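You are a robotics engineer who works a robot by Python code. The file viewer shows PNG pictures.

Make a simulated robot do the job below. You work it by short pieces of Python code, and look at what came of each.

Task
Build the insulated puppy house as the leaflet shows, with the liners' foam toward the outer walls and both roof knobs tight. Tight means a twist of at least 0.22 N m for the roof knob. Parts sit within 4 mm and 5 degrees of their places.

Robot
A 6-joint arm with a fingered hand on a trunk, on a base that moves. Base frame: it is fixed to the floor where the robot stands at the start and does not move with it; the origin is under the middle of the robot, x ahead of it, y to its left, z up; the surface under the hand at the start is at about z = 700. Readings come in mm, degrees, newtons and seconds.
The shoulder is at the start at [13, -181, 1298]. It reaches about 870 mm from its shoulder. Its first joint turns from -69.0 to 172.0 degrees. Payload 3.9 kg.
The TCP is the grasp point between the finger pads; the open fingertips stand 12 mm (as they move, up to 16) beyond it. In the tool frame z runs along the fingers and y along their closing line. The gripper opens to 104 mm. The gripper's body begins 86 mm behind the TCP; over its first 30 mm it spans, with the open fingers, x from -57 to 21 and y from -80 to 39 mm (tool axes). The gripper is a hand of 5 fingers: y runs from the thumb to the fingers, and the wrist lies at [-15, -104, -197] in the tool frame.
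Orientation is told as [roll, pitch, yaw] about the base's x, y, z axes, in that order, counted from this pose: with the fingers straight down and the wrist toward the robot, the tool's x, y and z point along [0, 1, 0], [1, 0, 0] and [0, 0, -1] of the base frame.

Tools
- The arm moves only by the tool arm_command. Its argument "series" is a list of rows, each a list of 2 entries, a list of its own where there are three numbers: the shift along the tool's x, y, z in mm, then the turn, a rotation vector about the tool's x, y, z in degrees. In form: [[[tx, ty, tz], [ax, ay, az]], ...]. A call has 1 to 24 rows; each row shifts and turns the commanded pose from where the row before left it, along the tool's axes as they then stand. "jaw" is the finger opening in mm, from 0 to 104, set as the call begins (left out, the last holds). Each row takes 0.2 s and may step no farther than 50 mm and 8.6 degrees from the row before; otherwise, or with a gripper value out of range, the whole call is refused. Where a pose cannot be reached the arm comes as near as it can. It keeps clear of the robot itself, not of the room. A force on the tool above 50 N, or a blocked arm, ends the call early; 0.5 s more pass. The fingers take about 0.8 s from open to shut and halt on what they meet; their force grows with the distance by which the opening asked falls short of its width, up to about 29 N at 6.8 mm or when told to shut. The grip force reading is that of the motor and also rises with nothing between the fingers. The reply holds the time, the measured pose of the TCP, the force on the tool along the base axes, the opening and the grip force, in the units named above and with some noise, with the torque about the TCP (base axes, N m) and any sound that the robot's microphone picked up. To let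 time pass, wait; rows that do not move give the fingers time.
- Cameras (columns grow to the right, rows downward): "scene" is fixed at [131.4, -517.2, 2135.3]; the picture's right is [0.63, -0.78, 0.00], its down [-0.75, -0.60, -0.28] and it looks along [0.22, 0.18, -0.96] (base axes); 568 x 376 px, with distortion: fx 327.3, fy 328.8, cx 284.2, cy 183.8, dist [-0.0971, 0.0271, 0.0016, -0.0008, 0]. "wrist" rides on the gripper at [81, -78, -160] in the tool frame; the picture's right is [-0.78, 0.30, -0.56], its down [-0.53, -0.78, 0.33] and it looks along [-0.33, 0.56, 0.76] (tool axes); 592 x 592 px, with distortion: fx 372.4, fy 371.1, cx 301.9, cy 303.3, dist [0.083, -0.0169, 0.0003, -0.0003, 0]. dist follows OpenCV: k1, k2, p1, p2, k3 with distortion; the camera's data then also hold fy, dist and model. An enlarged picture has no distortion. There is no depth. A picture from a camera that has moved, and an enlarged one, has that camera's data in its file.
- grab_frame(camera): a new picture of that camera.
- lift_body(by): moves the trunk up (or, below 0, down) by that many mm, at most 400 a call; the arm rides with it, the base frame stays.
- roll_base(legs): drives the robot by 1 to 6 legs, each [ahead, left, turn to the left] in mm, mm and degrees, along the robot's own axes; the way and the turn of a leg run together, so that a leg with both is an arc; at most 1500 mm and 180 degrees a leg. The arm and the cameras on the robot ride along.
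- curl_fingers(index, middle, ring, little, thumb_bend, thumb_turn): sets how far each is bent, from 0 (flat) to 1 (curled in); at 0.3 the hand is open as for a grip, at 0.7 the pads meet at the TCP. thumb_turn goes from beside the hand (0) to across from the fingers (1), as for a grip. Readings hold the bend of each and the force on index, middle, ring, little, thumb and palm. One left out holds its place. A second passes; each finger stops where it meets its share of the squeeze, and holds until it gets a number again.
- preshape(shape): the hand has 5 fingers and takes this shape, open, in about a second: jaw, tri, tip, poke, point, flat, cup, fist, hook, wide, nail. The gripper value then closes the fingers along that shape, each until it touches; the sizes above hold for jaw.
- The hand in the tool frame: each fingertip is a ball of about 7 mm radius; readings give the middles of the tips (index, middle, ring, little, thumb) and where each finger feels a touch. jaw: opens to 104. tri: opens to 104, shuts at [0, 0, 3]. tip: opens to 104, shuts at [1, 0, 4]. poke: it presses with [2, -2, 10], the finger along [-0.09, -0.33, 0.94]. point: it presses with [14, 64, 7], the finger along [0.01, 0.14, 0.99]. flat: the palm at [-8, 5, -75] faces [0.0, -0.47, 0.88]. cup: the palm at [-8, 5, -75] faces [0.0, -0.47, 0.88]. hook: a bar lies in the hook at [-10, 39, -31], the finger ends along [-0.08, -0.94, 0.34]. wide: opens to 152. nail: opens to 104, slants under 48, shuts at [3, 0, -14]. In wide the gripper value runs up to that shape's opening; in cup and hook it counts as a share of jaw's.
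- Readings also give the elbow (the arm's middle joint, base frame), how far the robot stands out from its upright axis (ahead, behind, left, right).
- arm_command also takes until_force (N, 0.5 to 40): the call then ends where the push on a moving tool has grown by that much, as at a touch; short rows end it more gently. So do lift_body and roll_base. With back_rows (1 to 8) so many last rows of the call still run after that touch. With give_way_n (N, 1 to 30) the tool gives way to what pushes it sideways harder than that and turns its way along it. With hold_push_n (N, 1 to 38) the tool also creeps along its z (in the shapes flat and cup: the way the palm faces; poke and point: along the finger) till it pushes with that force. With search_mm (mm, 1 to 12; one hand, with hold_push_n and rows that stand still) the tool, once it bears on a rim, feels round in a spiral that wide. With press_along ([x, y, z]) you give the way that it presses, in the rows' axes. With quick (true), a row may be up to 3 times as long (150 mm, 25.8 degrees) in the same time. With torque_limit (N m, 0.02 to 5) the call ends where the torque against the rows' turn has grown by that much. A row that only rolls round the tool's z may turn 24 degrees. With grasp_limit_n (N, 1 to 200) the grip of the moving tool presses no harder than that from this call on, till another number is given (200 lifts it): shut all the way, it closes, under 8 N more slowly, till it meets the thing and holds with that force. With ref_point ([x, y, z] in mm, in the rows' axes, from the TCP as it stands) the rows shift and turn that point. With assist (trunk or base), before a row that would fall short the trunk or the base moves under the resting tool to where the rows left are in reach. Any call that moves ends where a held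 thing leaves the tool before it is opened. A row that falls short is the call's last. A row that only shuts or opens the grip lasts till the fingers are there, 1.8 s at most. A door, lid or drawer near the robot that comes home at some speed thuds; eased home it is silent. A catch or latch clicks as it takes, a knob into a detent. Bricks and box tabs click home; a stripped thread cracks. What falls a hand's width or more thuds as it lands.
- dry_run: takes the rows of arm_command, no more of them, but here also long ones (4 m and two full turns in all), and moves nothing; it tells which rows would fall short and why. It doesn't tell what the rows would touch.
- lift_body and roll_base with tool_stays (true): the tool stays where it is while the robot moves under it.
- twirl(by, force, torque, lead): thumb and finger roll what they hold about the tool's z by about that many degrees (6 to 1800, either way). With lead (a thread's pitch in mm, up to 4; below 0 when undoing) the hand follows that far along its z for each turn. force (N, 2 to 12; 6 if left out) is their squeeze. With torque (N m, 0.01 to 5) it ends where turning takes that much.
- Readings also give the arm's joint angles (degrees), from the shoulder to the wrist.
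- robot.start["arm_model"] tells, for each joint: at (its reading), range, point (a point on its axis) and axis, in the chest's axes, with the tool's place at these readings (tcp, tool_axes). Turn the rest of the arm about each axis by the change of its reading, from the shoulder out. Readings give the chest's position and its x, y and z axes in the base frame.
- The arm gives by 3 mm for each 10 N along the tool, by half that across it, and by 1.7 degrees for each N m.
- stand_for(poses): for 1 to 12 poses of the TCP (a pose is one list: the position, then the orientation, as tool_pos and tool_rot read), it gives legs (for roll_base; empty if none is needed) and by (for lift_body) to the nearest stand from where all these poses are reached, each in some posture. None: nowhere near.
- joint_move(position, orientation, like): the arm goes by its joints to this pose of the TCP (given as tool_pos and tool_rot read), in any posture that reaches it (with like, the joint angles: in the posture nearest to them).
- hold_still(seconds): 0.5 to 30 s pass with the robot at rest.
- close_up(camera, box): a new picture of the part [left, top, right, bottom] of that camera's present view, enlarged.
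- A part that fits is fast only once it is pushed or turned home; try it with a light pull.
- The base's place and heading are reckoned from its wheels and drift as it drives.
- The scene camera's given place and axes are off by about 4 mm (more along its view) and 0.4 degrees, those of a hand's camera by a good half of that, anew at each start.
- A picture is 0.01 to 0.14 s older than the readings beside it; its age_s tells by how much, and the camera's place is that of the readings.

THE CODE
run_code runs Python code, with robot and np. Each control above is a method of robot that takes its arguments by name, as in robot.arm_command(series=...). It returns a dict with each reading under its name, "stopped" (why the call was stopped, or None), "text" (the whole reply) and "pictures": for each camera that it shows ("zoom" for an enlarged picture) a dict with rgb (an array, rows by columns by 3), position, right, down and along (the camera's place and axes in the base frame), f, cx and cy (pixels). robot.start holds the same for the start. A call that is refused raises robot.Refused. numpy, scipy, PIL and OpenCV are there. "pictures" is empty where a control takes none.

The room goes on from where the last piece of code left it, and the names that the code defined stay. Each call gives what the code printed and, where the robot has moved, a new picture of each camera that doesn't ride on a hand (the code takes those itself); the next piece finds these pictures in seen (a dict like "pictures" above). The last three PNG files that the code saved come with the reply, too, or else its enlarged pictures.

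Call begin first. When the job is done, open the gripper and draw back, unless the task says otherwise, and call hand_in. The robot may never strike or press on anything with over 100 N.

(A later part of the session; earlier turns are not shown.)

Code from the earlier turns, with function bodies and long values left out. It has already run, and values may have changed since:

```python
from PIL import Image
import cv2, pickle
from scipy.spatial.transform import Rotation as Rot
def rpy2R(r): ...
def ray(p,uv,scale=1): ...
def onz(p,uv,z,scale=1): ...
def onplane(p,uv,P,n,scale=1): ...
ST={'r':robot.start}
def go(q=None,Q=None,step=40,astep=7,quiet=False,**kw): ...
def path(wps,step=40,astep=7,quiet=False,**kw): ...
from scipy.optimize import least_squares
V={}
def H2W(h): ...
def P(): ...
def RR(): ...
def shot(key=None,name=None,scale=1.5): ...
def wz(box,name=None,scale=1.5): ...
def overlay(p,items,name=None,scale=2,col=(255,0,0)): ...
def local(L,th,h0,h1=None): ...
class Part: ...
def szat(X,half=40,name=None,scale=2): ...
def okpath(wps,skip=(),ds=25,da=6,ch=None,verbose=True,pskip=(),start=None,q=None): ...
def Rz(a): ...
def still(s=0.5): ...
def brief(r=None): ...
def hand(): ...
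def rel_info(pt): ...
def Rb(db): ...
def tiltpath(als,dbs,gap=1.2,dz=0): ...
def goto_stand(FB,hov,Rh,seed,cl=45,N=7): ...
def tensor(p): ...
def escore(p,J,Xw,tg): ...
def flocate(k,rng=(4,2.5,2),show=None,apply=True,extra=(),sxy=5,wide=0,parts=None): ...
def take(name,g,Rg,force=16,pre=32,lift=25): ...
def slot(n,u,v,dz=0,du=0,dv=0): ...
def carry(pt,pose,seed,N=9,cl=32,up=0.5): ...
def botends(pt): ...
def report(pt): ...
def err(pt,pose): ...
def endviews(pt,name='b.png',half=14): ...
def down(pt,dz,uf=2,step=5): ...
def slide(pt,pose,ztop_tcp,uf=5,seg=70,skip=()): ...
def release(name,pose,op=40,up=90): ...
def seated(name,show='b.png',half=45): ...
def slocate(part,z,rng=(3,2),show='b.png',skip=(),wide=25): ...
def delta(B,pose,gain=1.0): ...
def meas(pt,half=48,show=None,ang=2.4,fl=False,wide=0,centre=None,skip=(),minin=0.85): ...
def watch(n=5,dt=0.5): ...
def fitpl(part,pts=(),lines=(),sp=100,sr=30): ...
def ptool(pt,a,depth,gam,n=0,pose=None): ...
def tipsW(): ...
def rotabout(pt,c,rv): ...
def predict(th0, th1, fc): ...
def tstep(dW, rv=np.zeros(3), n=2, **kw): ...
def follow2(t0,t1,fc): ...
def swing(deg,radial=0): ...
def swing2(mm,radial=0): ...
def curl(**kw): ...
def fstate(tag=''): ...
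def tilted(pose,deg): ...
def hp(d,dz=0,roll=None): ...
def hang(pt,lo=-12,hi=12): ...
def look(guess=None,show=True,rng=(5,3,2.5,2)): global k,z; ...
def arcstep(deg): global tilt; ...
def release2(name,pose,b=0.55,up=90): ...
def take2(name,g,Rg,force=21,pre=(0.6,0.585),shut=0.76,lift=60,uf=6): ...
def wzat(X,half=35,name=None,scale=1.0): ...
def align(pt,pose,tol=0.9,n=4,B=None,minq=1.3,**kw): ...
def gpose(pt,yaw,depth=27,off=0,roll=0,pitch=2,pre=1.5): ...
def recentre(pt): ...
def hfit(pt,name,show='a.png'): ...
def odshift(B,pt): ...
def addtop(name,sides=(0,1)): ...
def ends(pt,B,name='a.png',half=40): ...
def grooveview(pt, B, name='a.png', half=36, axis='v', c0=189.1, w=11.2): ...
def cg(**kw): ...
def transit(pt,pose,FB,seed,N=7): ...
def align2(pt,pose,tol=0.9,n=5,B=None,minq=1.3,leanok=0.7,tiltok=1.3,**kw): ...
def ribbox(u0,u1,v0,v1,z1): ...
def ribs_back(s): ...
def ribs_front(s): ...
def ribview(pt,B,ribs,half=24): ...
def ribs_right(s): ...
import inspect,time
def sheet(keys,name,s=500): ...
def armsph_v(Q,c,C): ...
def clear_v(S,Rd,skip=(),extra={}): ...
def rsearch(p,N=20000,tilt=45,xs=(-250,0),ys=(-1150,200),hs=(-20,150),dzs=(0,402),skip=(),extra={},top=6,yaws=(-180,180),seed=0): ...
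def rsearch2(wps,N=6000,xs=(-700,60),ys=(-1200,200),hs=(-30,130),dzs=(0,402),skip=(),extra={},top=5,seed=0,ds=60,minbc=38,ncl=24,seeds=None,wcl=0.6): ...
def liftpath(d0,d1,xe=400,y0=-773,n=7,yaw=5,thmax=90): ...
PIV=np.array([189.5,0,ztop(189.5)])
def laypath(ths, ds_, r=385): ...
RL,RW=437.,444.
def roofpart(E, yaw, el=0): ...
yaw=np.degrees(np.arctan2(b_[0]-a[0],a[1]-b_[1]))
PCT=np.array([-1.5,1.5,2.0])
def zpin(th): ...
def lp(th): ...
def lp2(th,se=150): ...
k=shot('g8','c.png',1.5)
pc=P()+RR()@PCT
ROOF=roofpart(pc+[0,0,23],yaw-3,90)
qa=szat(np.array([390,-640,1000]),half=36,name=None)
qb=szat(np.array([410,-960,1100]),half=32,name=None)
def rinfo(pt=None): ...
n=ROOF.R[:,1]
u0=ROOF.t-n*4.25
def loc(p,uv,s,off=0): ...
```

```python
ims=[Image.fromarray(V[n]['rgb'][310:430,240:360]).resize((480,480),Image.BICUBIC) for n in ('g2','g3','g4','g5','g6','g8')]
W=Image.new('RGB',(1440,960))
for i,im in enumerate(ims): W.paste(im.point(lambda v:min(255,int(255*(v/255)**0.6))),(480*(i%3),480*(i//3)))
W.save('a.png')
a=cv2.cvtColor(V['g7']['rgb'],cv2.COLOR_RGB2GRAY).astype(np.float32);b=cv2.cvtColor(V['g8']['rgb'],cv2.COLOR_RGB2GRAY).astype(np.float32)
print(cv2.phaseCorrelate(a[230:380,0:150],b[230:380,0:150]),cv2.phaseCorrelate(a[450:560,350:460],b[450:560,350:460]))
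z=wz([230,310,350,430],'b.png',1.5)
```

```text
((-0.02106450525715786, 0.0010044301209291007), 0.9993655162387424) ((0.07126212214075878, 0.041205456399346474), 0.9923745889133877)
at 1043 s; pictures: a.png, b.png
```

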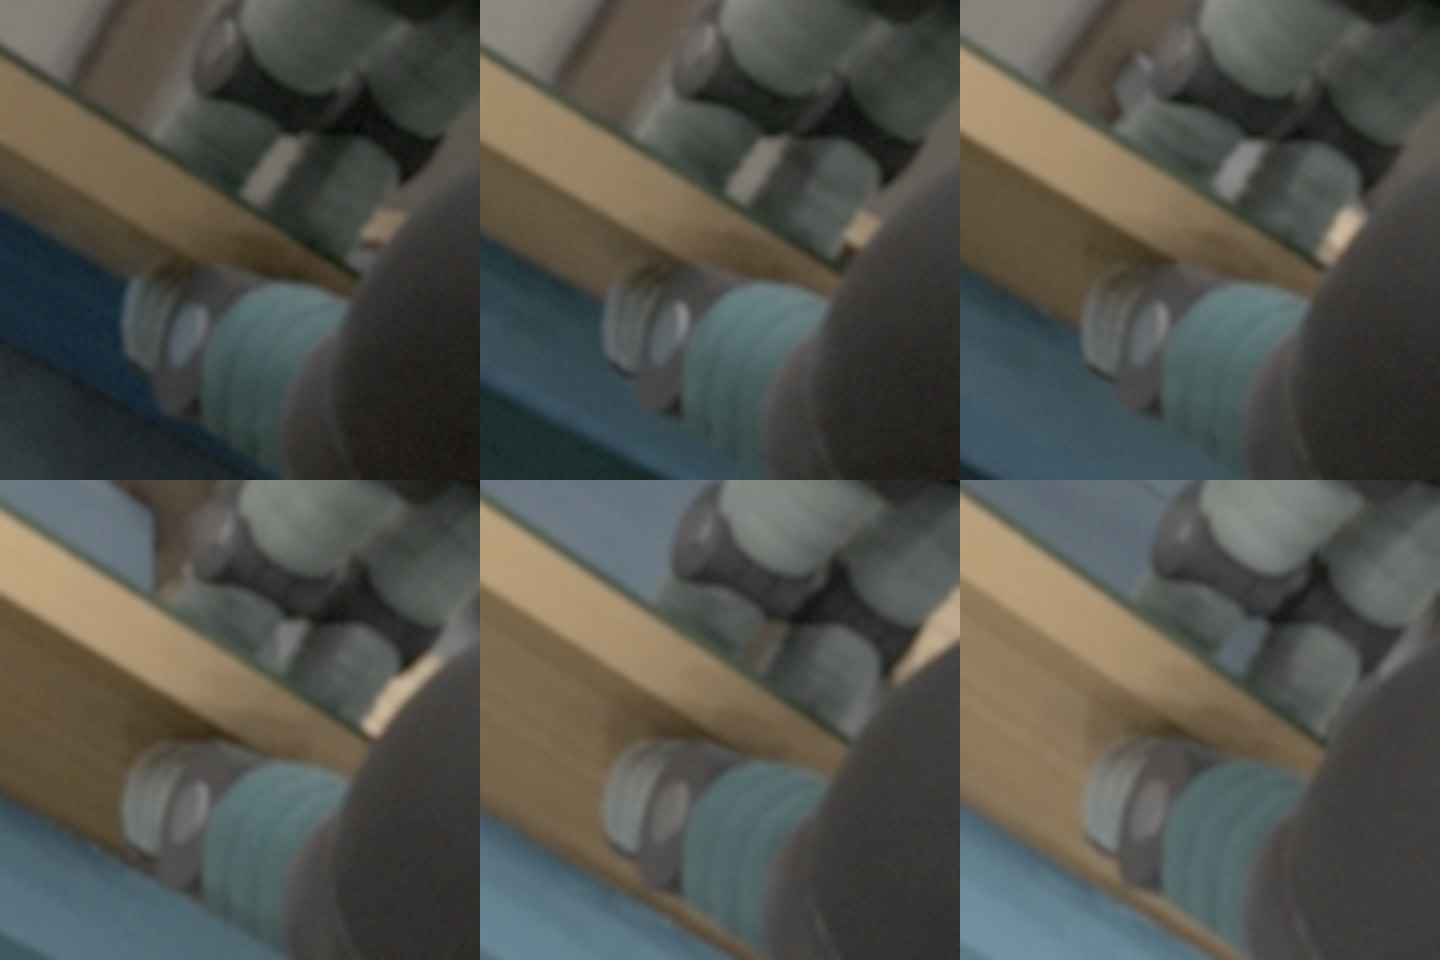

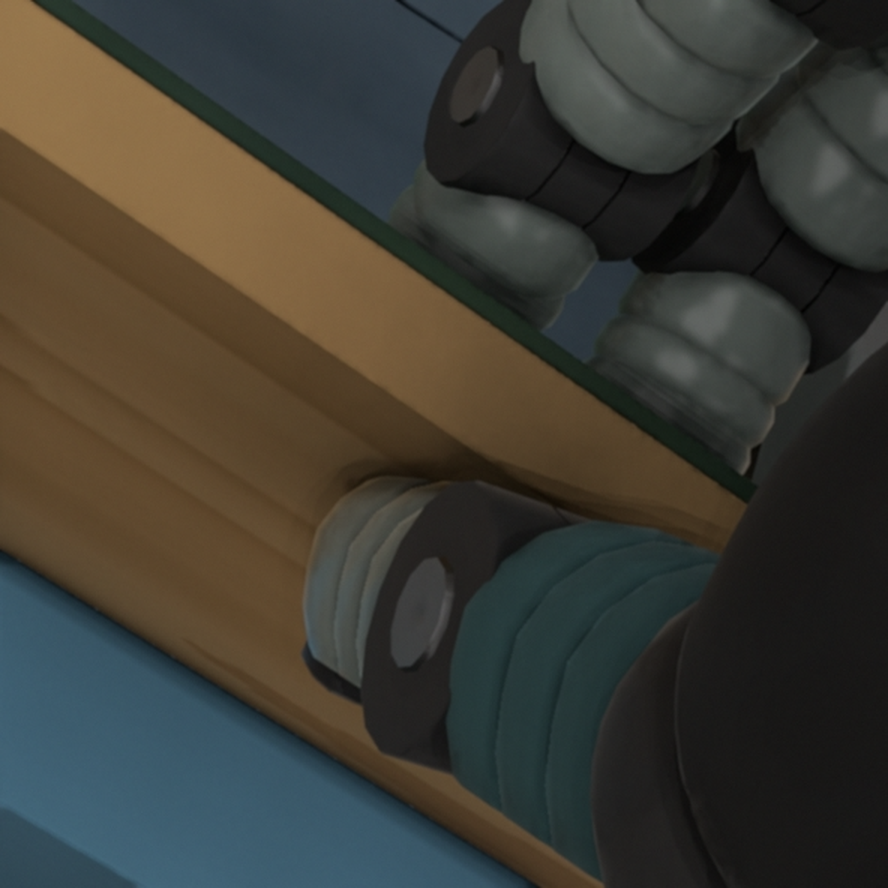

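```python
obs={'g2':dict(L=(30,357),R=(605,690),Lb=(13,401),top=[(0,263),(420,521)],bot=[(0,312),(400,557)]),
'g3':dict(L=(22,368),R=(603,697),Lb=(6,413),top=[(0,266),(420,521)],bot=[(0,314),(400,557)]),
'g4':dict(L=(19,381),R=(606,709),Lb=(1,431),top=[(0,259),(420,516)],bot=[(0,304),(400,552)]),
'g5':dict(L=(6,395),R=(599,719),top=[(0,248),(420,512)],bot=[(0,293),(400,545)]),
'g6':dict(L=(14,394),R=(597,732),top=[(0,231),(420,509)],bot=[(0,276),(400,540)]),
'g8':dict(L=(19,382),R=(590,734),top=[(0,216),(420,508)],bot=[(0,262),(400,537)])}
for n,o in obs.items():
    kk=V[n]; tp,tR=kk['tp'],kk['tR']; rr=lambda uv:(lambda a,d:(tR.T@(a-tp),tR.T@d/np.linalg.norm(d)))(*ray(kk,uv,1.5))
    R00=np.array([[-1,0,0],[0,1,0],[0,0,-1.]])
    def f(x):
        R=Rot.from_rotvec(x[3:]).as_matrix()@R00; T=lambda a,n_,d:R@np.array([a,n_,-d])+x[:3]; out=[]
        for key,X in (('L',T(-149,-4.25,91)),('R',T(149,-4.25,91))): a,d=rr(o[key]); out+=list(np.cross(X-a,d))
        for key,nn in (('top',4.25),('bot',-4.25)):
            for uv in o[key]: a,d=rr(uv); m=np.cross(d,R[:,0]); out.append((T(0,nn,0)-a)@m/np.linalg.norm(m))
        pl=R.T@(PCT-x[:3]); out.append(pl[1]*0.5)
        return out
    s=least_squares(f,np.r_[0,0,-20,0,0,0.]); R=Rot.from_rotvec(s.x[3:]).as_matrix()@R00; pl=R.T@(PCT-s.x[:3]); print(n,'pinch local',pl,'rot',np.degrees(s.x[3:]),'res',np.abs(s.fun).max().round(1))
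```

```text
g2 pinch local [-14.3   2.6 -34.9] rot [-20.9   6.9  -1. ] res 1.3
g3 pinch local [-10.1   3.2 -31. ] rot [-18.2   4.5  -0.7] res 1.7
g4 pinch local [ -7.8   3.8 -26.2] rot [-14.2   1.6  -0. ] res 2.2
g5 pinch local [ -8.1   3.4 -25.5] rot [-9.3  2.4 -0.1] res 2.2
g6 pinch local [ -7.9   2.7 -23. ] rot [-7.6  1.4  1.5] res 1.9
g8 pinch local [ -6.1   2.1 -20.9] rot [-8.   1.2  3. ] res 1.6
at 1043 s; pictures: none, as the robot has not moved
```

```python
for i in range(4):
    r=tstep([0,0,-1.5],n=1); print(r['mean force'],P())
    if r['mean force'][2]>-2.5: break
zs=P()[2]; hand()
cg(index=0.655,middle=0.655,thumb_bend=0.66); still(0.5); print(ST['r']['mean force'],P(),ST['r']['fingertips'])
k=shot('h0','a.png',1.5)
```

```text
H [-111.2 -474.4 1123. ] F(H) [ 0.5  0.2 -8.1] ff [11.0, 8.8, 0.1, 0.1, 20.8, 0.0] 
[0.56, 0.03, -8.43] [ 390.4 -765.  1123. ]
  H [-111.3 -474.5 1122.8] F(H) [ 0.4  1.1 -6.1] ff [11.1, 9.1, 0.0, 0.0, 20.9, 0.0] 
[-0.3, 1.24, -6.07] [ 390.3 -765.1 1122.8]
  H [-111.2 -474.5 1122.6] F(H) [-0.2  1.4 -3.5] ff [11.3, 9.3, 0.0, 0.0, 21.4, 0.0] 
[-1.07, 1.91, -3.64] [ 390.4 -765.1 1122.6]
  H [-110.8 -474.6 1122.7] F(H) [0.3 2.6 0.2] ff [11.6, 9.7, 0.0, 0.0, 21.9, 0.0] 
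[-0.83, 2.64, 0.31] [ 390.8 -765.3 1122.7]
  open 4.1 g 21.6 ff [11.6, 9.7, 0.0, 0.0, 21.9, 0.0] touch [[6.9, 6.1, 2.0], [-10.5, 5.1, 1.3], None, None, [1.4, -3.0, 1.8]]
  curl [0.65, 0.67, 0.97, 0.97, 0.68, 1.0] ff [0.0, 0.0, 0.1, 0.0, 0.7, 0.1] open 11.2 F [-0.2 -1.1  0.6]  []
[-1.12, -0.22, 0.21] [ 391.1 -765.6 1119.7] [[7.8, 17.1, 0.6], [-11.5, 14.6, -0.1], [-25.1, -12.3, -58.4], [-34.7, -11.9, -61.7], [0.4, -9.2, 2.5]]
at 1049 s; pictures: scene, a.png
```

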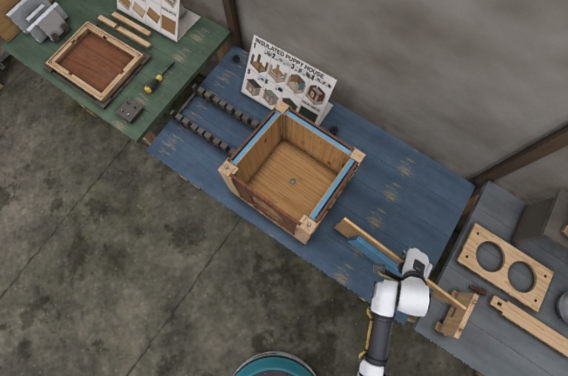

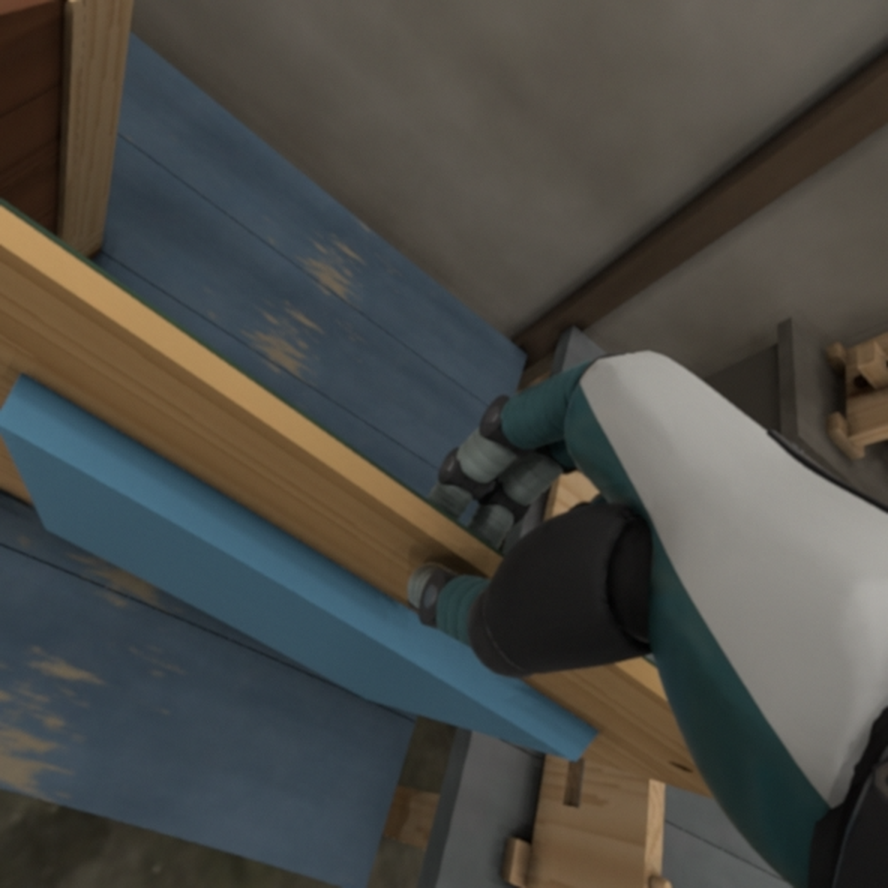

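```python
tstep(np.array([0.115,0,-0.993])*11,n=3); print(P(),ST['r']['mean force'],ST['r']['fingertips'])
def laypath(ths,d,r=397):
    w=[]
    for th in ths:
        t=np.radians(th); p=PIV+r*np.array([-np.cos(t),0,np.sin(t)])+4.25*np.array([np.sin(t),0,np.cos(t)])
        w.append((H2W(p),rpy2R([0,-90+th+d,6.5])))
    return w
for d in (0,-8):
    st_=[(H2W(np.array([205,0,1332.])),rpy2R([0,d,6.5]))]
    print('d',d,'all'); r=rsearch2(st_+laypath([63,50,30,8],d),top=3,N=30000,dzs=(0,30),xs=(-350,80),ys=(-1000,100),hs=(0,130))
    print('C1'); r=rsearch2(st_+laypath([63,50],d),top=4,N=30000,dzs=(0,30),xs=(-350,80),ys=(-1000,100),hs=(0,130))
    print('C2'); r=rsearch2(laypath([50,30,8],d),top=4,N=15000,dzs=(0,200),ys=(-1100,100),hs=(0,130))
```

```text
H [-108.3 -475.  1109.1] F(H) [-0.6 -0.1  0.9] ff [0.0, 0.0, 0.0, 0.0, 0.6, 0.0] 
[ 393.3 -765.5 1109.1] [-0.85, 0.26, 0.19] [[7.8, 17.1, 0.6], [-11.5, 14.6, -0.1], [-25.1, -12.3, -58.4], [-34.7, -11.9, -61.7], [0.2, -8.6, 2.3]]
d 0 all
  7 [  13. -765.   88.    3.] m7 s48 cl59 studR [ 90.  33.  30. -27. -93.  41.] [  20.  -12.   46. -129. -101.  110.]
  6 [  24. -778.   90.   19.] m6 s42 cl54 studR [ 94.  33.  27. -29. -93.  42.] [  22.  -12.   47. -128. -101.  107.]
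  5 [  19. -765.   90.    3.] m5 s59 cl53 studR [ 86.  35.  37. -25. -97.  40.] [  19.  -11.   48. -128. -102.  109.]
C1
  10 [  18. -759.   83.    3.] m10 s39 cl73 studR [ 93.  26.  24. -28. -91.  43.] [ 44. -11.  91. -82. -89.  44.]
  10 [ -77. -713.   94.    7.] m10 s27 cl259 studR [-40. 129.  40. 113. -65.  58.] [ -24.  132.  129.   55. -105.  144.]
  9 [ -21. -778.  102.    3.] m9 s43 cl261 studR [-27. 122.  52.  96. -72.  71.] [ -27.  138.  124.   66. -104.  148.]
  9 [ -17. -704.   77.   16.] m9 s38 cl70 studR [ 94.  25.  24. -27. -90.  38.] [ 42. -14.  99. -80. -86.  36.]
C2
  46 [-426. -489.   55.  131.] m47 s116 cl106 WD [ 71.  26.  68. -23. -68.  25.] [  12.   25.   82. -102.  -51.  114.]
  45 [-407. -499.   58.   79.] m45 s123 cl106 WD [ 59.  28.  75. -23. -68.  31.] [   9.   22.   75. -109.  -56.  122.]
  45 [-438. -485.   58.  121.] m47 s111 cl106 WD [ 69.  31.  68. -20. -67.  26.] [  10.   29.   80. -100.  -54.  117.]
  45 [-443. -472.   57.   89.] m48 s111 cl106 WD [ 63.  32.  69. -19. -64.  29.] [   9.   28.   74. -105.  -55.  124.]
d -8 all
  15 [-101. -656.   78.    9.] m15 s39 cl50 studR [ 91.  34.  26. -26. -80.  33.] [   4.   -4.   67. -134.  -89.  115.]
  14 [-148. -522.   66.    8.] m14 s50 cl47 postFR [ 88.  33.  33. -18. -80.  24.] [ -12.   -1.   84. -137.  -79.  123.]
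  14 [ -61. -731.   86.    3.] m15 s36 cl52 studR [ 91.  36.  24. -30. -80.  39.] [  15.   -4.   51. -131.  -98.  114.]
C1
  17 [-150. -481.   59.    3.] m17 s52 cl66 postFR [ 87.  28.  34. -16. -80.  22.] [ 26.   0. 125. -54. -77.  23.]
  16 [  -8. -778.   86.    1.] m17 s41 cl69 studR [ 90.  30.  25. -33. -84.  44.] [ 41.  -3.  89. -82. -85.  49.]
  16 [   2. -779.   86.    6.] m16 s47 cl67 studR [ 89.  29.  28. -33. -86.  44.] [ 42.  -4.  89. -84. -85.  49.]
  16 [-139. -504.   60.    6.] m16 s56 cl67 studR [ 86.  27.  35. -17. -81.  24.] [ 27.  -4. 123. -58. -76.  23.]
C2
  47 [-426. -489.   55.  131.] m47 s116 cl98 WD [ 65.  27.  73. -26. -61.  29.] [  13.   26.   76. -114.  -56.  125.]
  46 [-390. -548.   68.   86.] m46 s119 cl98 WD [ 48.  40.  83. -26. -69.  42.] [   6.   28.   71. -109.  -69.  124.]
  45 [-403. -549.   66.  137.] m45 s120 cl98 WD [ 61.  36.  78. -26. -68.  33.] [   9.   31.   79. -104.  -65.  117.]
  45 [-390. -545.   60.  164.] m45 s127 cl98 WD [ 70.  25.  75. -31. -68.  28.] [  14.   24.   84. -109.  -57.  113.]
at 1050 s; pictures: scene
```

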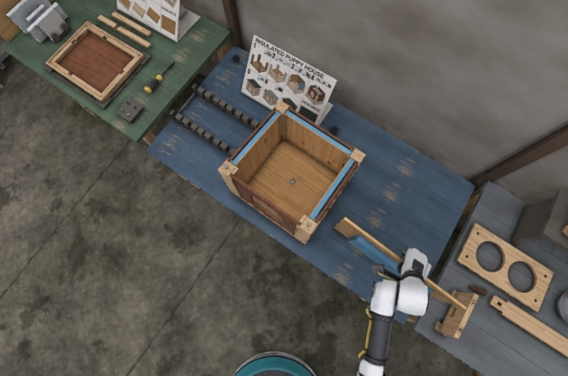

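```python
Bm=ROOF.t.copy(); Bm[2]=700.5; print(Bm)
ry=0.7; el=87.5; d=np.array([-np.cos(np.radians(el)),0,np.sin(np.radians(el))]); pcn=Bm+Rz(ry)@d*408
pcn[1]=(P()+RR()@PCT)[1]+2.5
Rn=rpy2R([0,-10.5,ry+3.3]); print(pcn,pcn-Rn@PCT,P())
path([(pcn-Rn@PCT,Rn)],step=6,astep=2); still(0.5); hand(); print(ST['r']['mean force'])
cg(index=0.8,middle=0.8,thumb_bend=0.8); still(0.8); hand(); brief(); print(ST['r']['fingertips'])
k=shot('h1','a.png',1.5)
qa=szat(np.array([410,-640,1000]),half=36,name='b.png')
```

```text
[ 442.9 -769.5  700.5]
[ 425.1 -764.4 1108.1] [ 423.2 -763.  1109.8] [ 393.3 -765.5 1109.1]
t 1052.1 W [ 422.7 -763.9 1110. ] H [ -78.8 -475.  1110. ] rpy [ -0.1 -10.7   4.1] F [-0.4 -0.2  0.4] M [-0.05, 0.01, 0.01] open 10.7 g 0.1  
  open 10.7 g 1.1 ff [0.0, 0.0, 1.2, 0.1, 0.6, 0.0] touch [None, None, [-29.2, 6.9, -33.1], None, [1.3, -1.4, 4.2]]
[-0.52, 0.04, 0.7]
  curl [0.68, 0.7, 0.97, 0.97, 0.7, 1.0] ff [10.3, 10.1, 2.0, 0.0, 21.6, 0.1] open 5.1 F [ 0.5 -2.1  0.3]  []
  open 5.1 g 21.7 ff [10.4, 10.1, 2.0, 0.0, 21.6, 0.0] touch [[8.5, 8.8, 1.5], [-12.2, 8.2, -2.4], [-28.8, 8.3, -31.6], None, [0.1, -0.7, 1.6]]
t 1054.4 W [ 422.  -765.1 1109.1] H [ -79.7 -476.2 1109.1] rpy [ -0.1 -10.5   4.2] F [-0.5 -2.3  0.7] M [-0.06, 0.08, 0.08] open 5.1 g 21.7  
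   !! mean force: [-0.19, -2.1, 0.62]
[[7.7, 13.1, 2.0], [-12.0, 13.7, -0.6], [-24.0, -13.4, -58.5], [-34.7, -11.9, -61.7], [0.1, -4.5, 2.0]]
at 1054 s; pictures: scene, a.png, b.png
```

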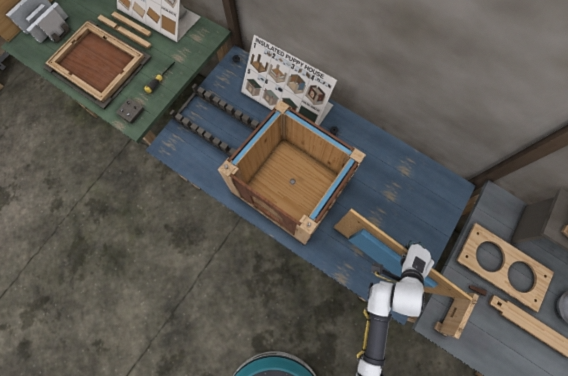

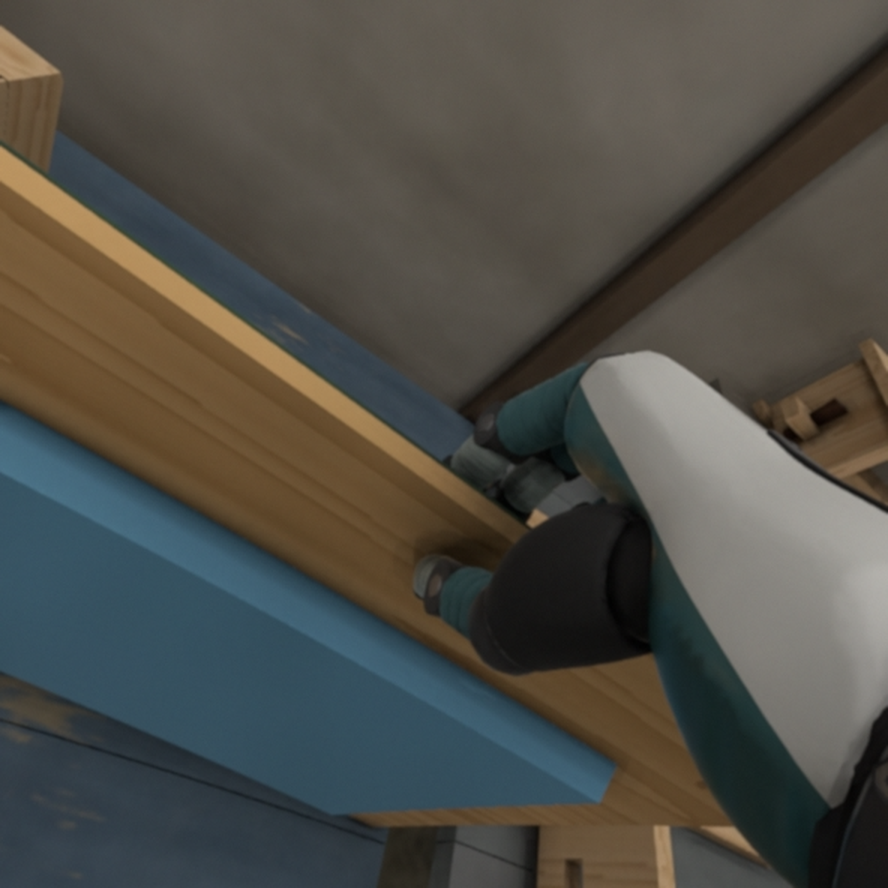

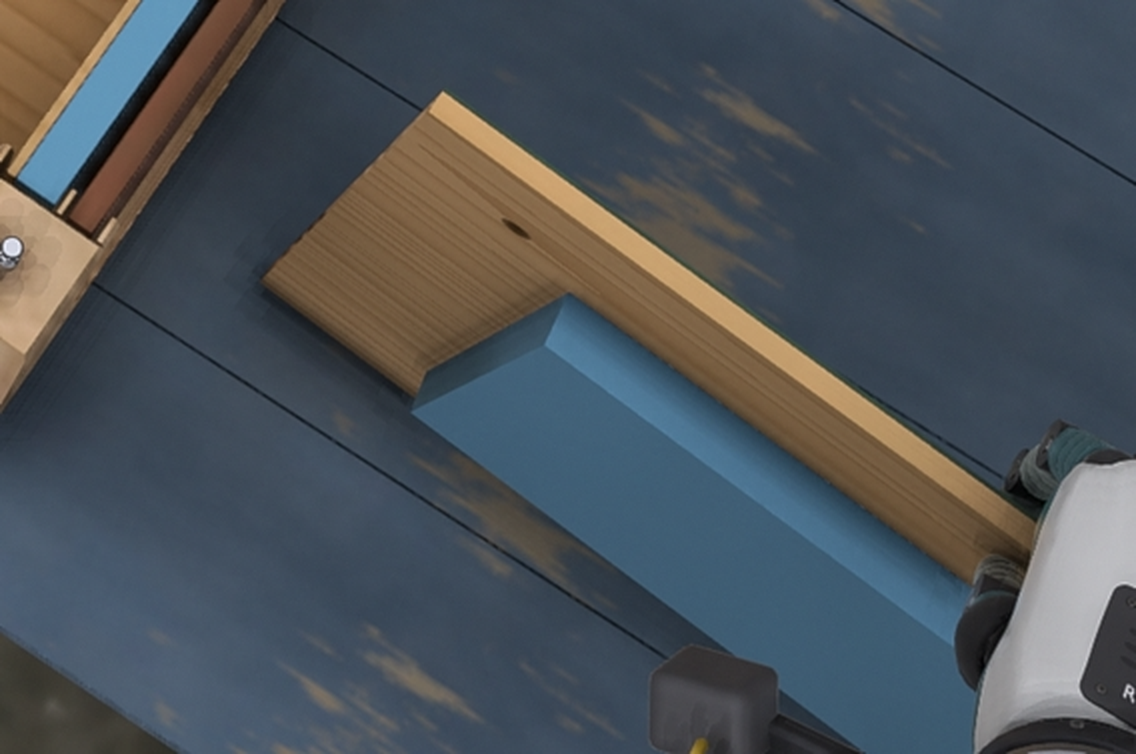

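```python
qb=szat(np.array([440,-960,1100]),half=32,name='c.png')
tstep([0,0,30],n=10); still(1.0); hand(); print(ST['r']['mean force'],ST['r']['moment'])
k=shot('h2','a.png',1.5)
qa2=szat(np.array([410,-640,1020]),half=36,name='b.png')
```

```text
H [ -79.3 -475.9 1140.1] F(H) [  0.2   0.6 -11.3] ff [12.0, 5.7, 0.0, 0.0, 18.4, 0.1] 
  open 4.6 g 18.4 ff [12.2, 5.7, 0.1, 0.0, 18.6, 0.0] touch [[10.6, 10.3, 1.7], [-9.5, 2.3, -3.5], None, None, [7.1, -0.9, 1.9]]
[-0.03, 0.01, -11.85] [-0.05, 0.11, 0.01]
at 1059 s; pictures: scene, c.png, a.png, b.png
```

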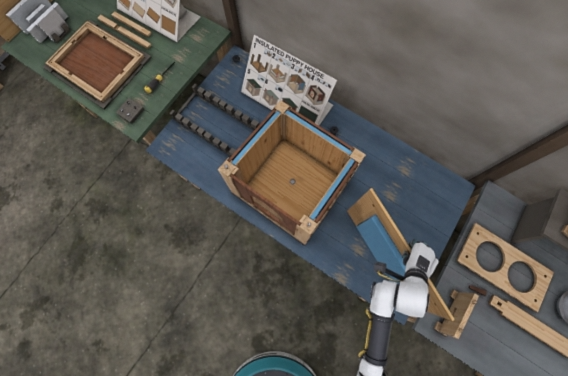

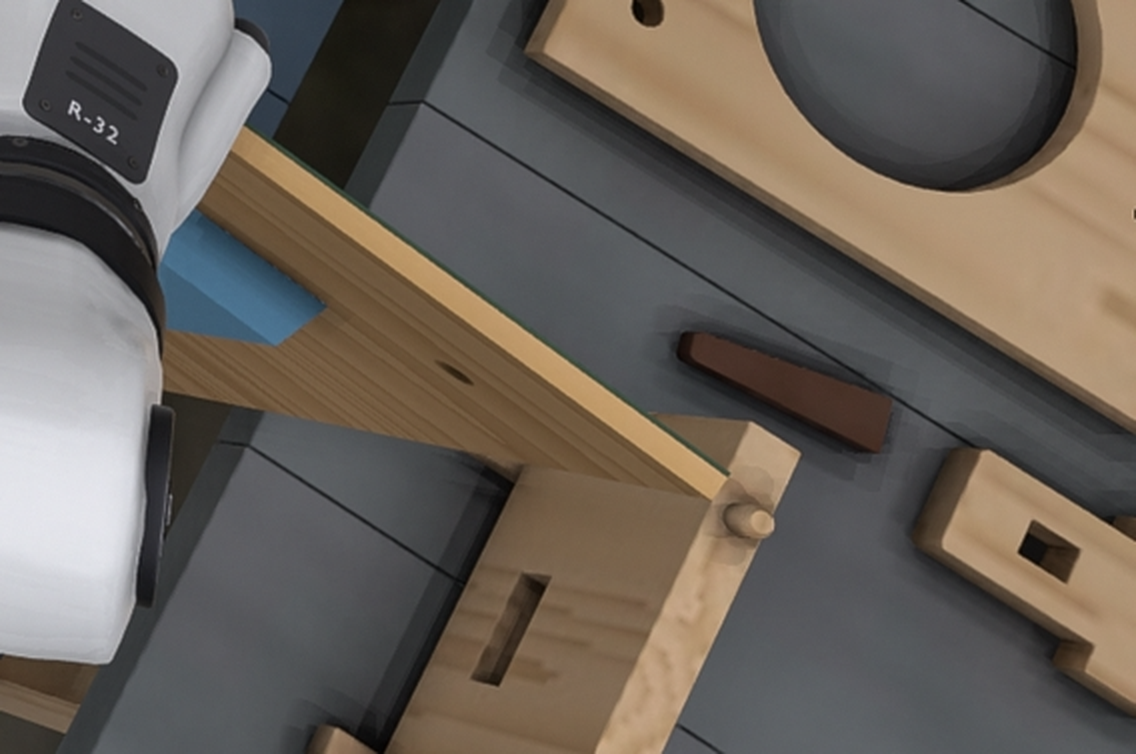

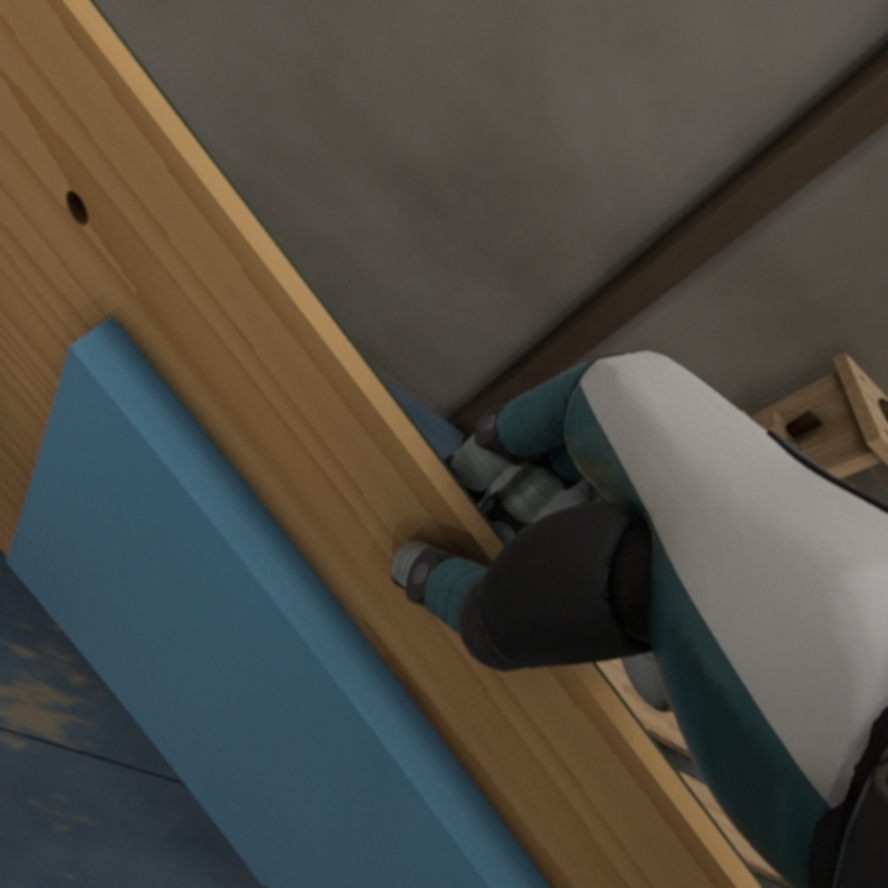

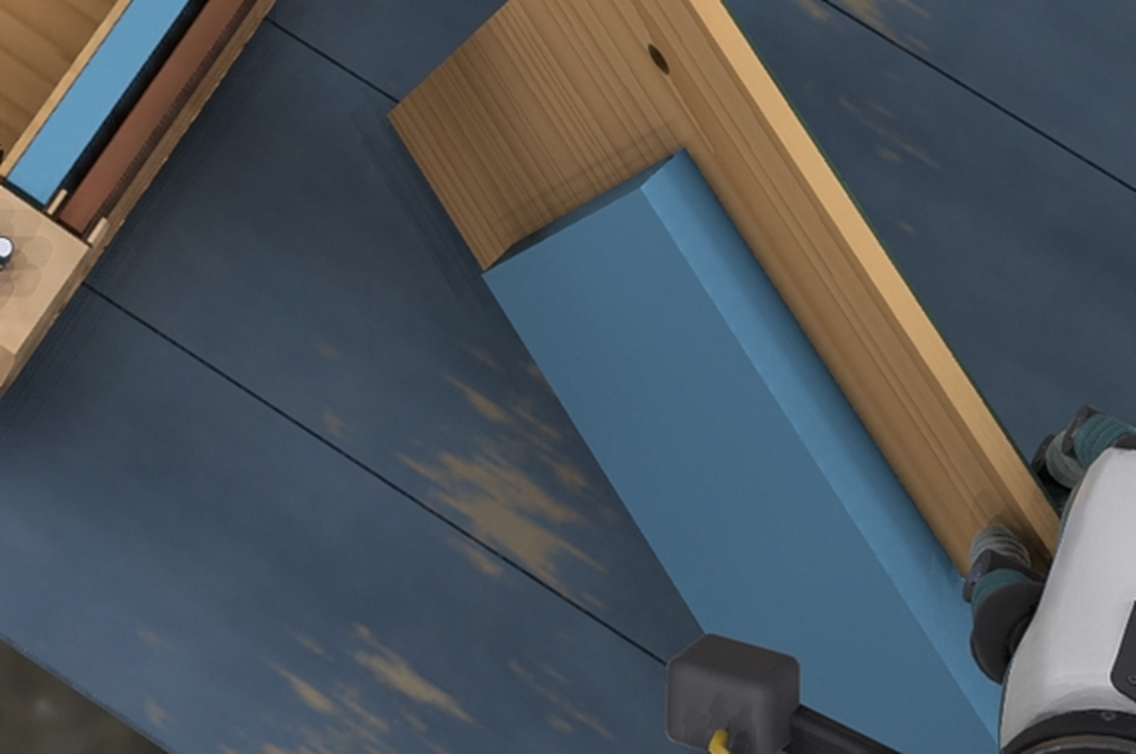

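```python
print(ST['r']['bend'],ST['r']['fingertips'])
r=go(P()+[0,0,-32],RR(),step=3,until_force=4); still(0.5); hand(); print(ST['r']['mean force'],ST['r']['moment'],ST['r']['bend'],P())
k=shot('h3','a.png',1.5)
```

```text
[0.66, 0.72, 0.97, 0.97, 0.7, 0.98] [[8.0, 14.7, 1.5], [-11.7, 6.5, -4.0], [-24.0, -13.4, -58.5], [-34.7, -11.9, -61.7], [8.3, -5.2, 1.2]]
t 1061.2 W [ 422.5 -763.5 1114.7] H [ -79.1 -474.6 1114.7] rpy [ -0.2 -10.3   4.1] F [-0.3  0.3 -8.6] M [-0.07, 0.07, 0.02] open 4.4 g 19.6 STOP: stopped in row 11: the force on the tool changed by as much as was asked; the commanded pose now lies on the row's line, as far along as the tool got
  open 4.4 g 19.0 ff [12.4, 6.6, 0.0, 0.0, 19.5, 0.0] touch [[10.0, 10.2, 2.1], [-9.1, 1.5, -3.1], None, None, [6.4, -1.2, 2.3]]
[0.29, 0.11, -8.88] [-0.07, 0.12, 0.0] [0.66, 0.72, 0.97, 0.97, 0.7, 0.98] [ 422.7 -763.6 1114.7]
at 1062 s; pictures: scene, a.png
```

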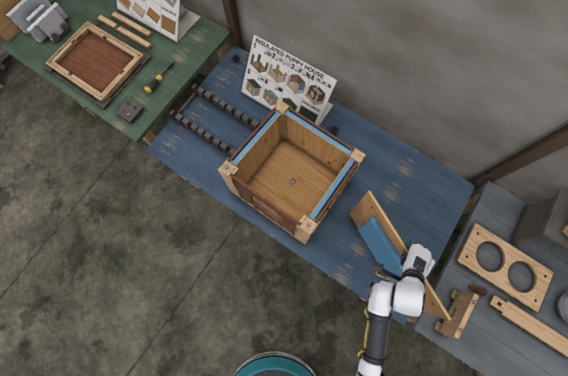

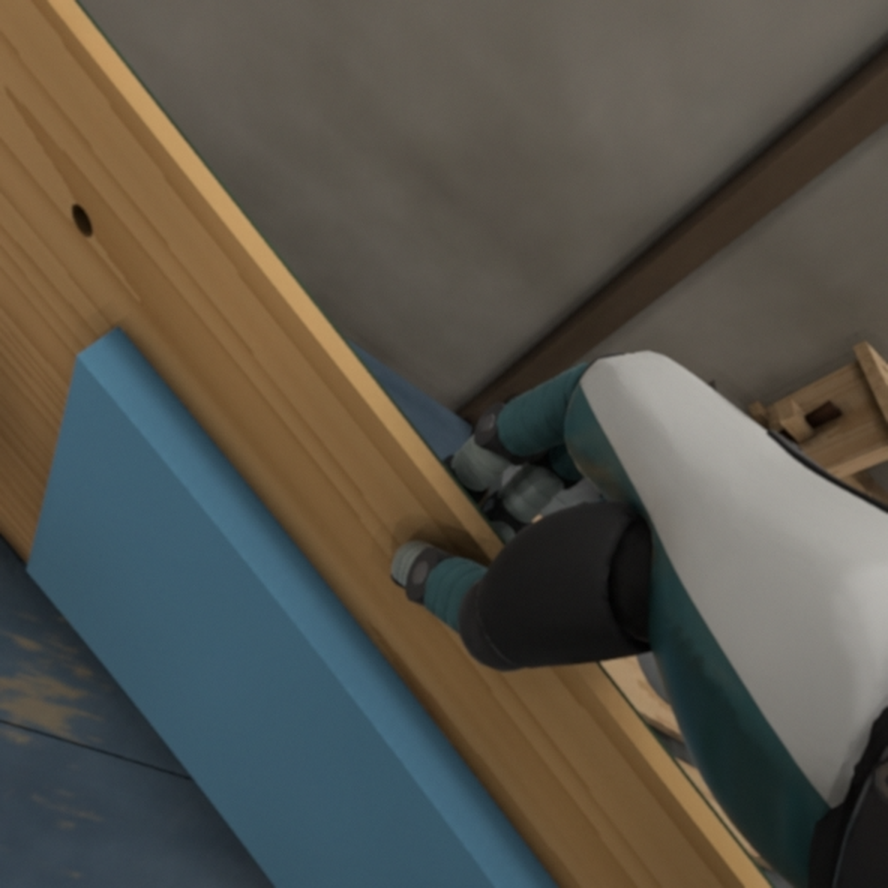

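```python
for i in range(8):
    r=tstep([0,0,-1.5],n=1); print(r['mean force'],P())
    if r['mean force'][2]>-2.5: break
k=shot('h4','a.png',1.5)
qc=szat(np.array([470,-640,1000]),half=40,name='b.png'); qd=szat(np.array([360,-950,1100]),half=32,name='c.png')
```

```text
H [ -79.  -474.5 1114.6] F(H) [-0.2 -0.3 -6.8] ff [12.3, 6.8, 0.0, 0.0, 19.7, 0.0] 
[0.02, -0.23, -7.87] [ 422.5 -763.4 1114.6]
  H [ -79.1 -474.6 1114.4] F(H) [-0.5 -0.1 -2.9] ff [12.3, 7.3, 0.1, 0.0, 20.2, 0.0] 
[-0.38, 0.45, -4.33] [ 422.5 -763.5 1114.4]
  H [ -79.7 -473.9 1114.8] F(H) [-0.9  0.3 -0.4] ff [12.6, 7.7, 0.1, 0.0, 20.8, 0.0] 
[-0.15, 0.24, -1.62] [ 421.8 -762.8 1114.8]
at 1064 s; pictures: scene, a.png, b.png, c.png
```

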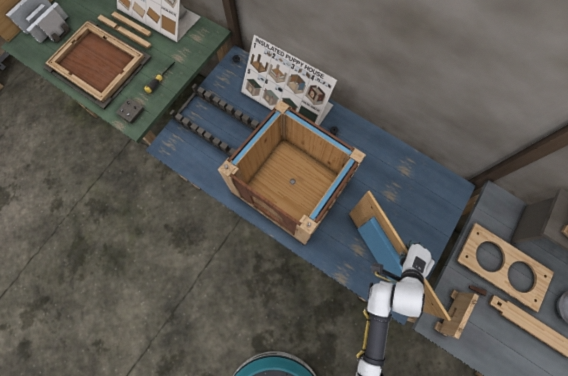

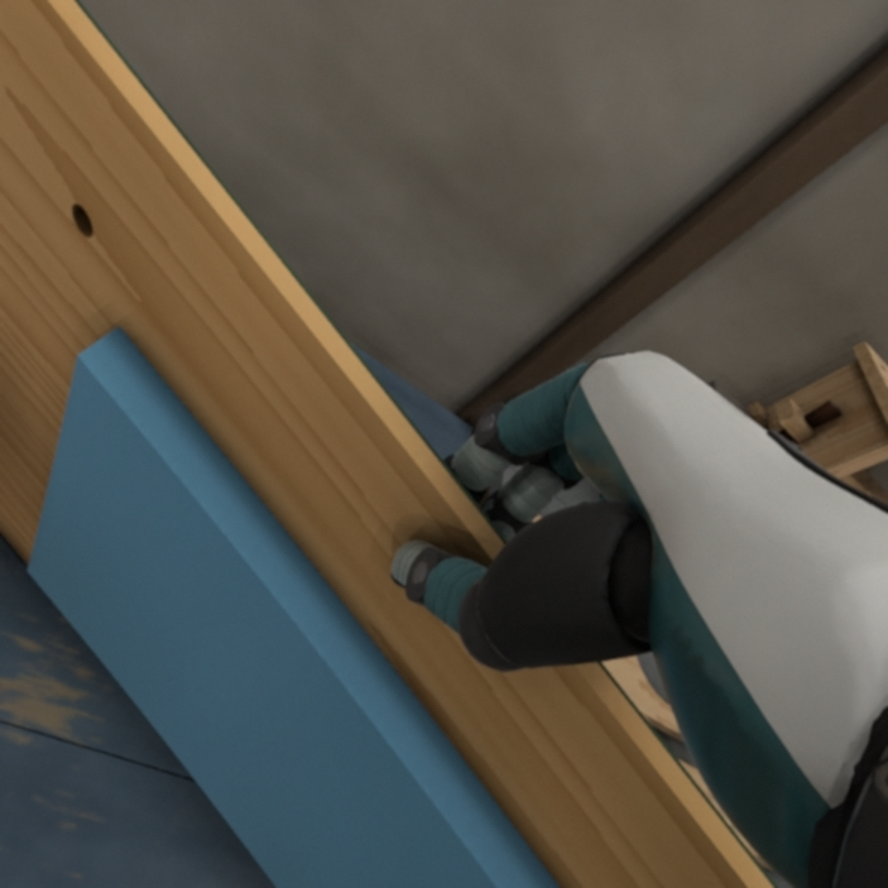

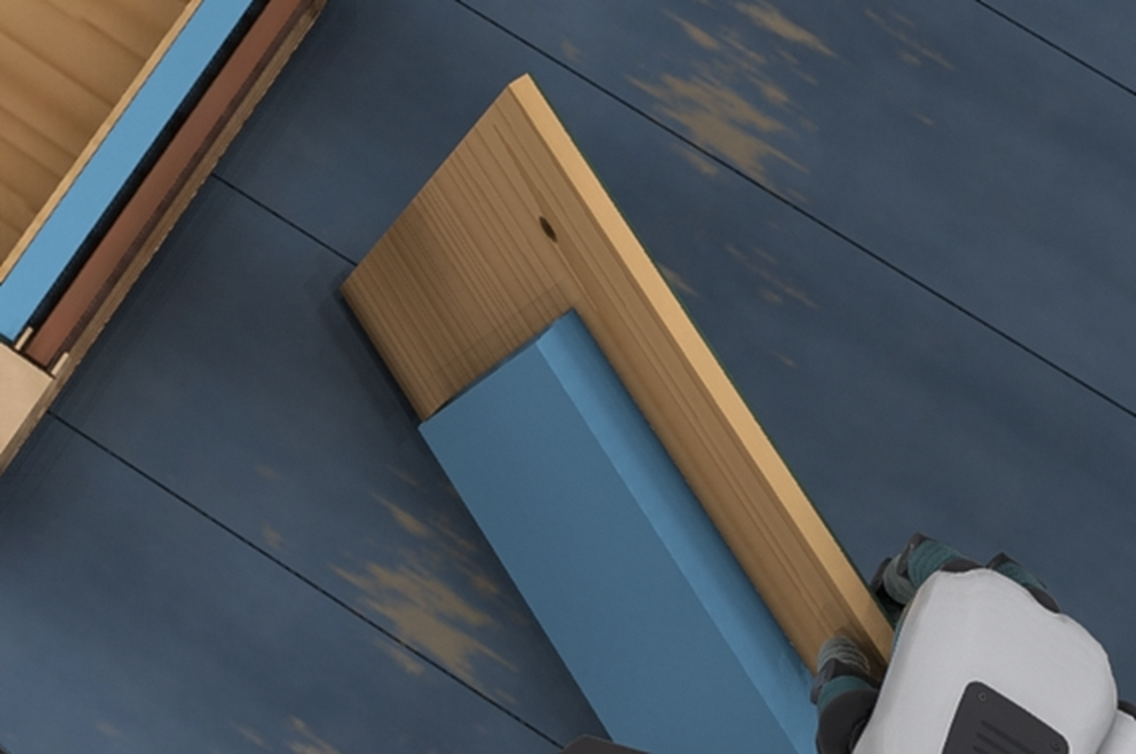

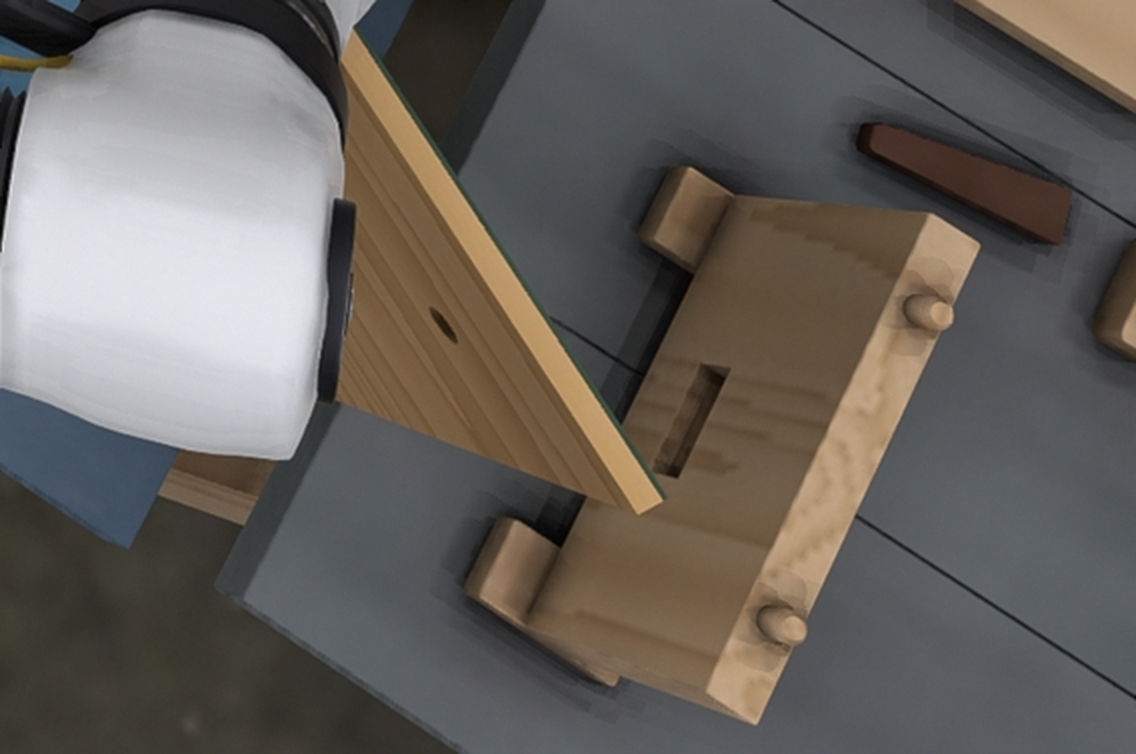

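```python
def fitroof(pts,x0,stand=True,lines=(),free=False):
    # pts: (pic,uv,scale,(a,n,depth from the front edge))
    def pose(x): 
        pt=roofpart(x[:3],x[3],x[4]); G=Rot.from_rotvec(pt.R[:,1]*np.radians(x[5])).as_matrix(); return G@pt.R
    RS=[(*ray(p,uv,s),l) for p,uv,s,l in pts]
    def f(x):
        R=pose(x); out=[]
        for o,d,l in RS: out+=list(np.cross(x[:3]+R@np.array([l[0],l[1],-l[2]])-o,d/np.linalg.norm(d)))
        if stand: out+=[(x[:3]+R@np.array([a,-4.25,-RL]))[2]-700 for a in (-222,222)]
        return out
    s=least_squares(f,np.array(x0,float)); R=pose(s.x); print('  fit',s.x,'res',np.abs(s.fun).max().round(1)); return Part(local(RW,8.5,RL),R,s.x[:3]-R[:,2]*RL)
def locof(pt,p,uv,s,off=0):
    n=pt.R[:,1]; X=onplane(p,uv,pt.t-n*(4.25+off),n,s); l=pt.R.T@(X-pt.t); return np.array([l[0],RL-l[2]])
RA=fitroof([(qa,(429,110),2,(-222,-4.25,0)),(qa,(443,91),2,(-222,3.3,0)),(qa,(262,280),2,(-222,-4.25,RL)),(qb,(711,499),2,(222,-4.25,0)),(qb,(727,477),2,(222,3.3,0))],[425,-765,1137,1,87,0])
print('holes',locof(RA,qa,(516,229),2),locof(RA,qb,(456,373),2),'plug root',locof(RA,qa,(568,292),2),locof(RA,qb,(326,304),2),locof(RA,qa,(427,374),2))
for t in (17,18,19): print(t,locof(RA,qa,(545,346),2,t),locof(RA,qb,(277,346),2,t),locof(RA,qa,(411,411),2,t))
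ROOF=fitroof([(qc,(509,84),2,(-222,-4.25,0)),(qc,(527,73),2,(-222,3.3,0)),(qc,(340,289),2,(-222,-4.25,RL)),(qd,(639,514),2,(222,-4.25,0)),(qd,(663,501),2,(222,3.3,0))],[425,-765,1137,-22,87,0]); rinfo()
print('holes',locof(ROOF,qc,(547,229),2),locof(ROOF,qd,(443,324),2),locof(ROOF,k,(82,219),1.5),'plug root',locof(ROOF,qc,(573,309),2),locof(ROOF,k,(118,327),1.5))
for t in (17,18,19): print(t,locof(ROOF,qc,(537,340),2,t),locof(ROOF,qc,(419,427),2,t),locof(ROOF,k,(78,355),1.5,t),locof(ROOF,k,(27,570),1.5,t))
print((tipsW()-ROOF.t)@ROOF.R-[0,0,RL])
```

```text
fit [ 426.  -769.4 1137.1    0.9   87.6   -0. ] res 0.9
holes [-176.4   61.3] [177.1  59.2] plug root [-149.    91.1] [148.8  87.6] [-147.7  377.8]
17 [-144.   101.3] [147.3  97.4] [-144.5  373.6]
18 [-144.5   96.3] [145.5  92.5] [-145.   367.4]
19 [-145.    91.4] [143.7  87.5] [-145.5  361.3]
  fit [ 422.6 -763.  1136.8  -22.    86.5   -0.1] res 0.9
  roof yaw -22.0 (house 3.1) side tilt(right up) 0.1 elev 86.5 pinch local a 0.7 n 0.1 depth 23.8
holes [-177.    60.6] [176.2  59.1] [-179.7   58.5] plug root [-148.8   90.6] [-152.2   88.3]
17 [-145.8   93.1] [-145.3  366.7] [-148.5   94.8] [-148.7  368. ]
18 [-145.7   89. ] [-145.2  361.6] [-147.3   92.6] [-147.5  363.1]
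19 [-145.6   85. ] [-145.1  356.6] [-146.1   90.4] [-146.3  358.2]
[[-13.5   7.7 -21.3]
 [  8.2   8.4 -17.4]
 [ 32.2  -9.6  33.7]
 [ 41.4  -3.9  36.8]
 [ -5.1 -10.2 -23.6]]
at 1064 s; pictures: none, as the robot has not moved
```

```python
pcw=ROOF.t+ROOF.R@np.array([0,0,RL-29])+ (P()+RR()@PCT-(ROOF.t+ROOF.R@np.array([0.7,0.1,RL-23.8])))
Rn=rpy2R([0,-(90-86.5)-6,-22]); PCT=np.array([-1.0,3.0,2.0])
assert okpath([(pcw-Rn@PCT,Rn)])
cg(index=0.635,middle=0.64,thumb_bend=0.655); still(0.5); hand(); print(ST['r']['mean force'],ST['r']['fingertips'])
path([(pcw-Rn@PCT,Rn)],step=6,astep=3); still(0.5); hand(); print(ST['r']['mean force'],ST['r']['fingertips'])
k=shot('h5','a.png',1.5)
```

```text
check: margin 0 err 127 sig 4 dq 30 arm 244 studR 30  q [ 65.  20.  32. -27. -70.  55.]
Traceback (most recent call last):
  File "code270", line 3, in <module>
    assert okpath([(pcw-Rn@PCT,Rn)])
           ~~~~~~^^^^^^^^^^^^^^^^^^^
AssertionError
at 1064 s; pictures: none, as the robot has not moved
```

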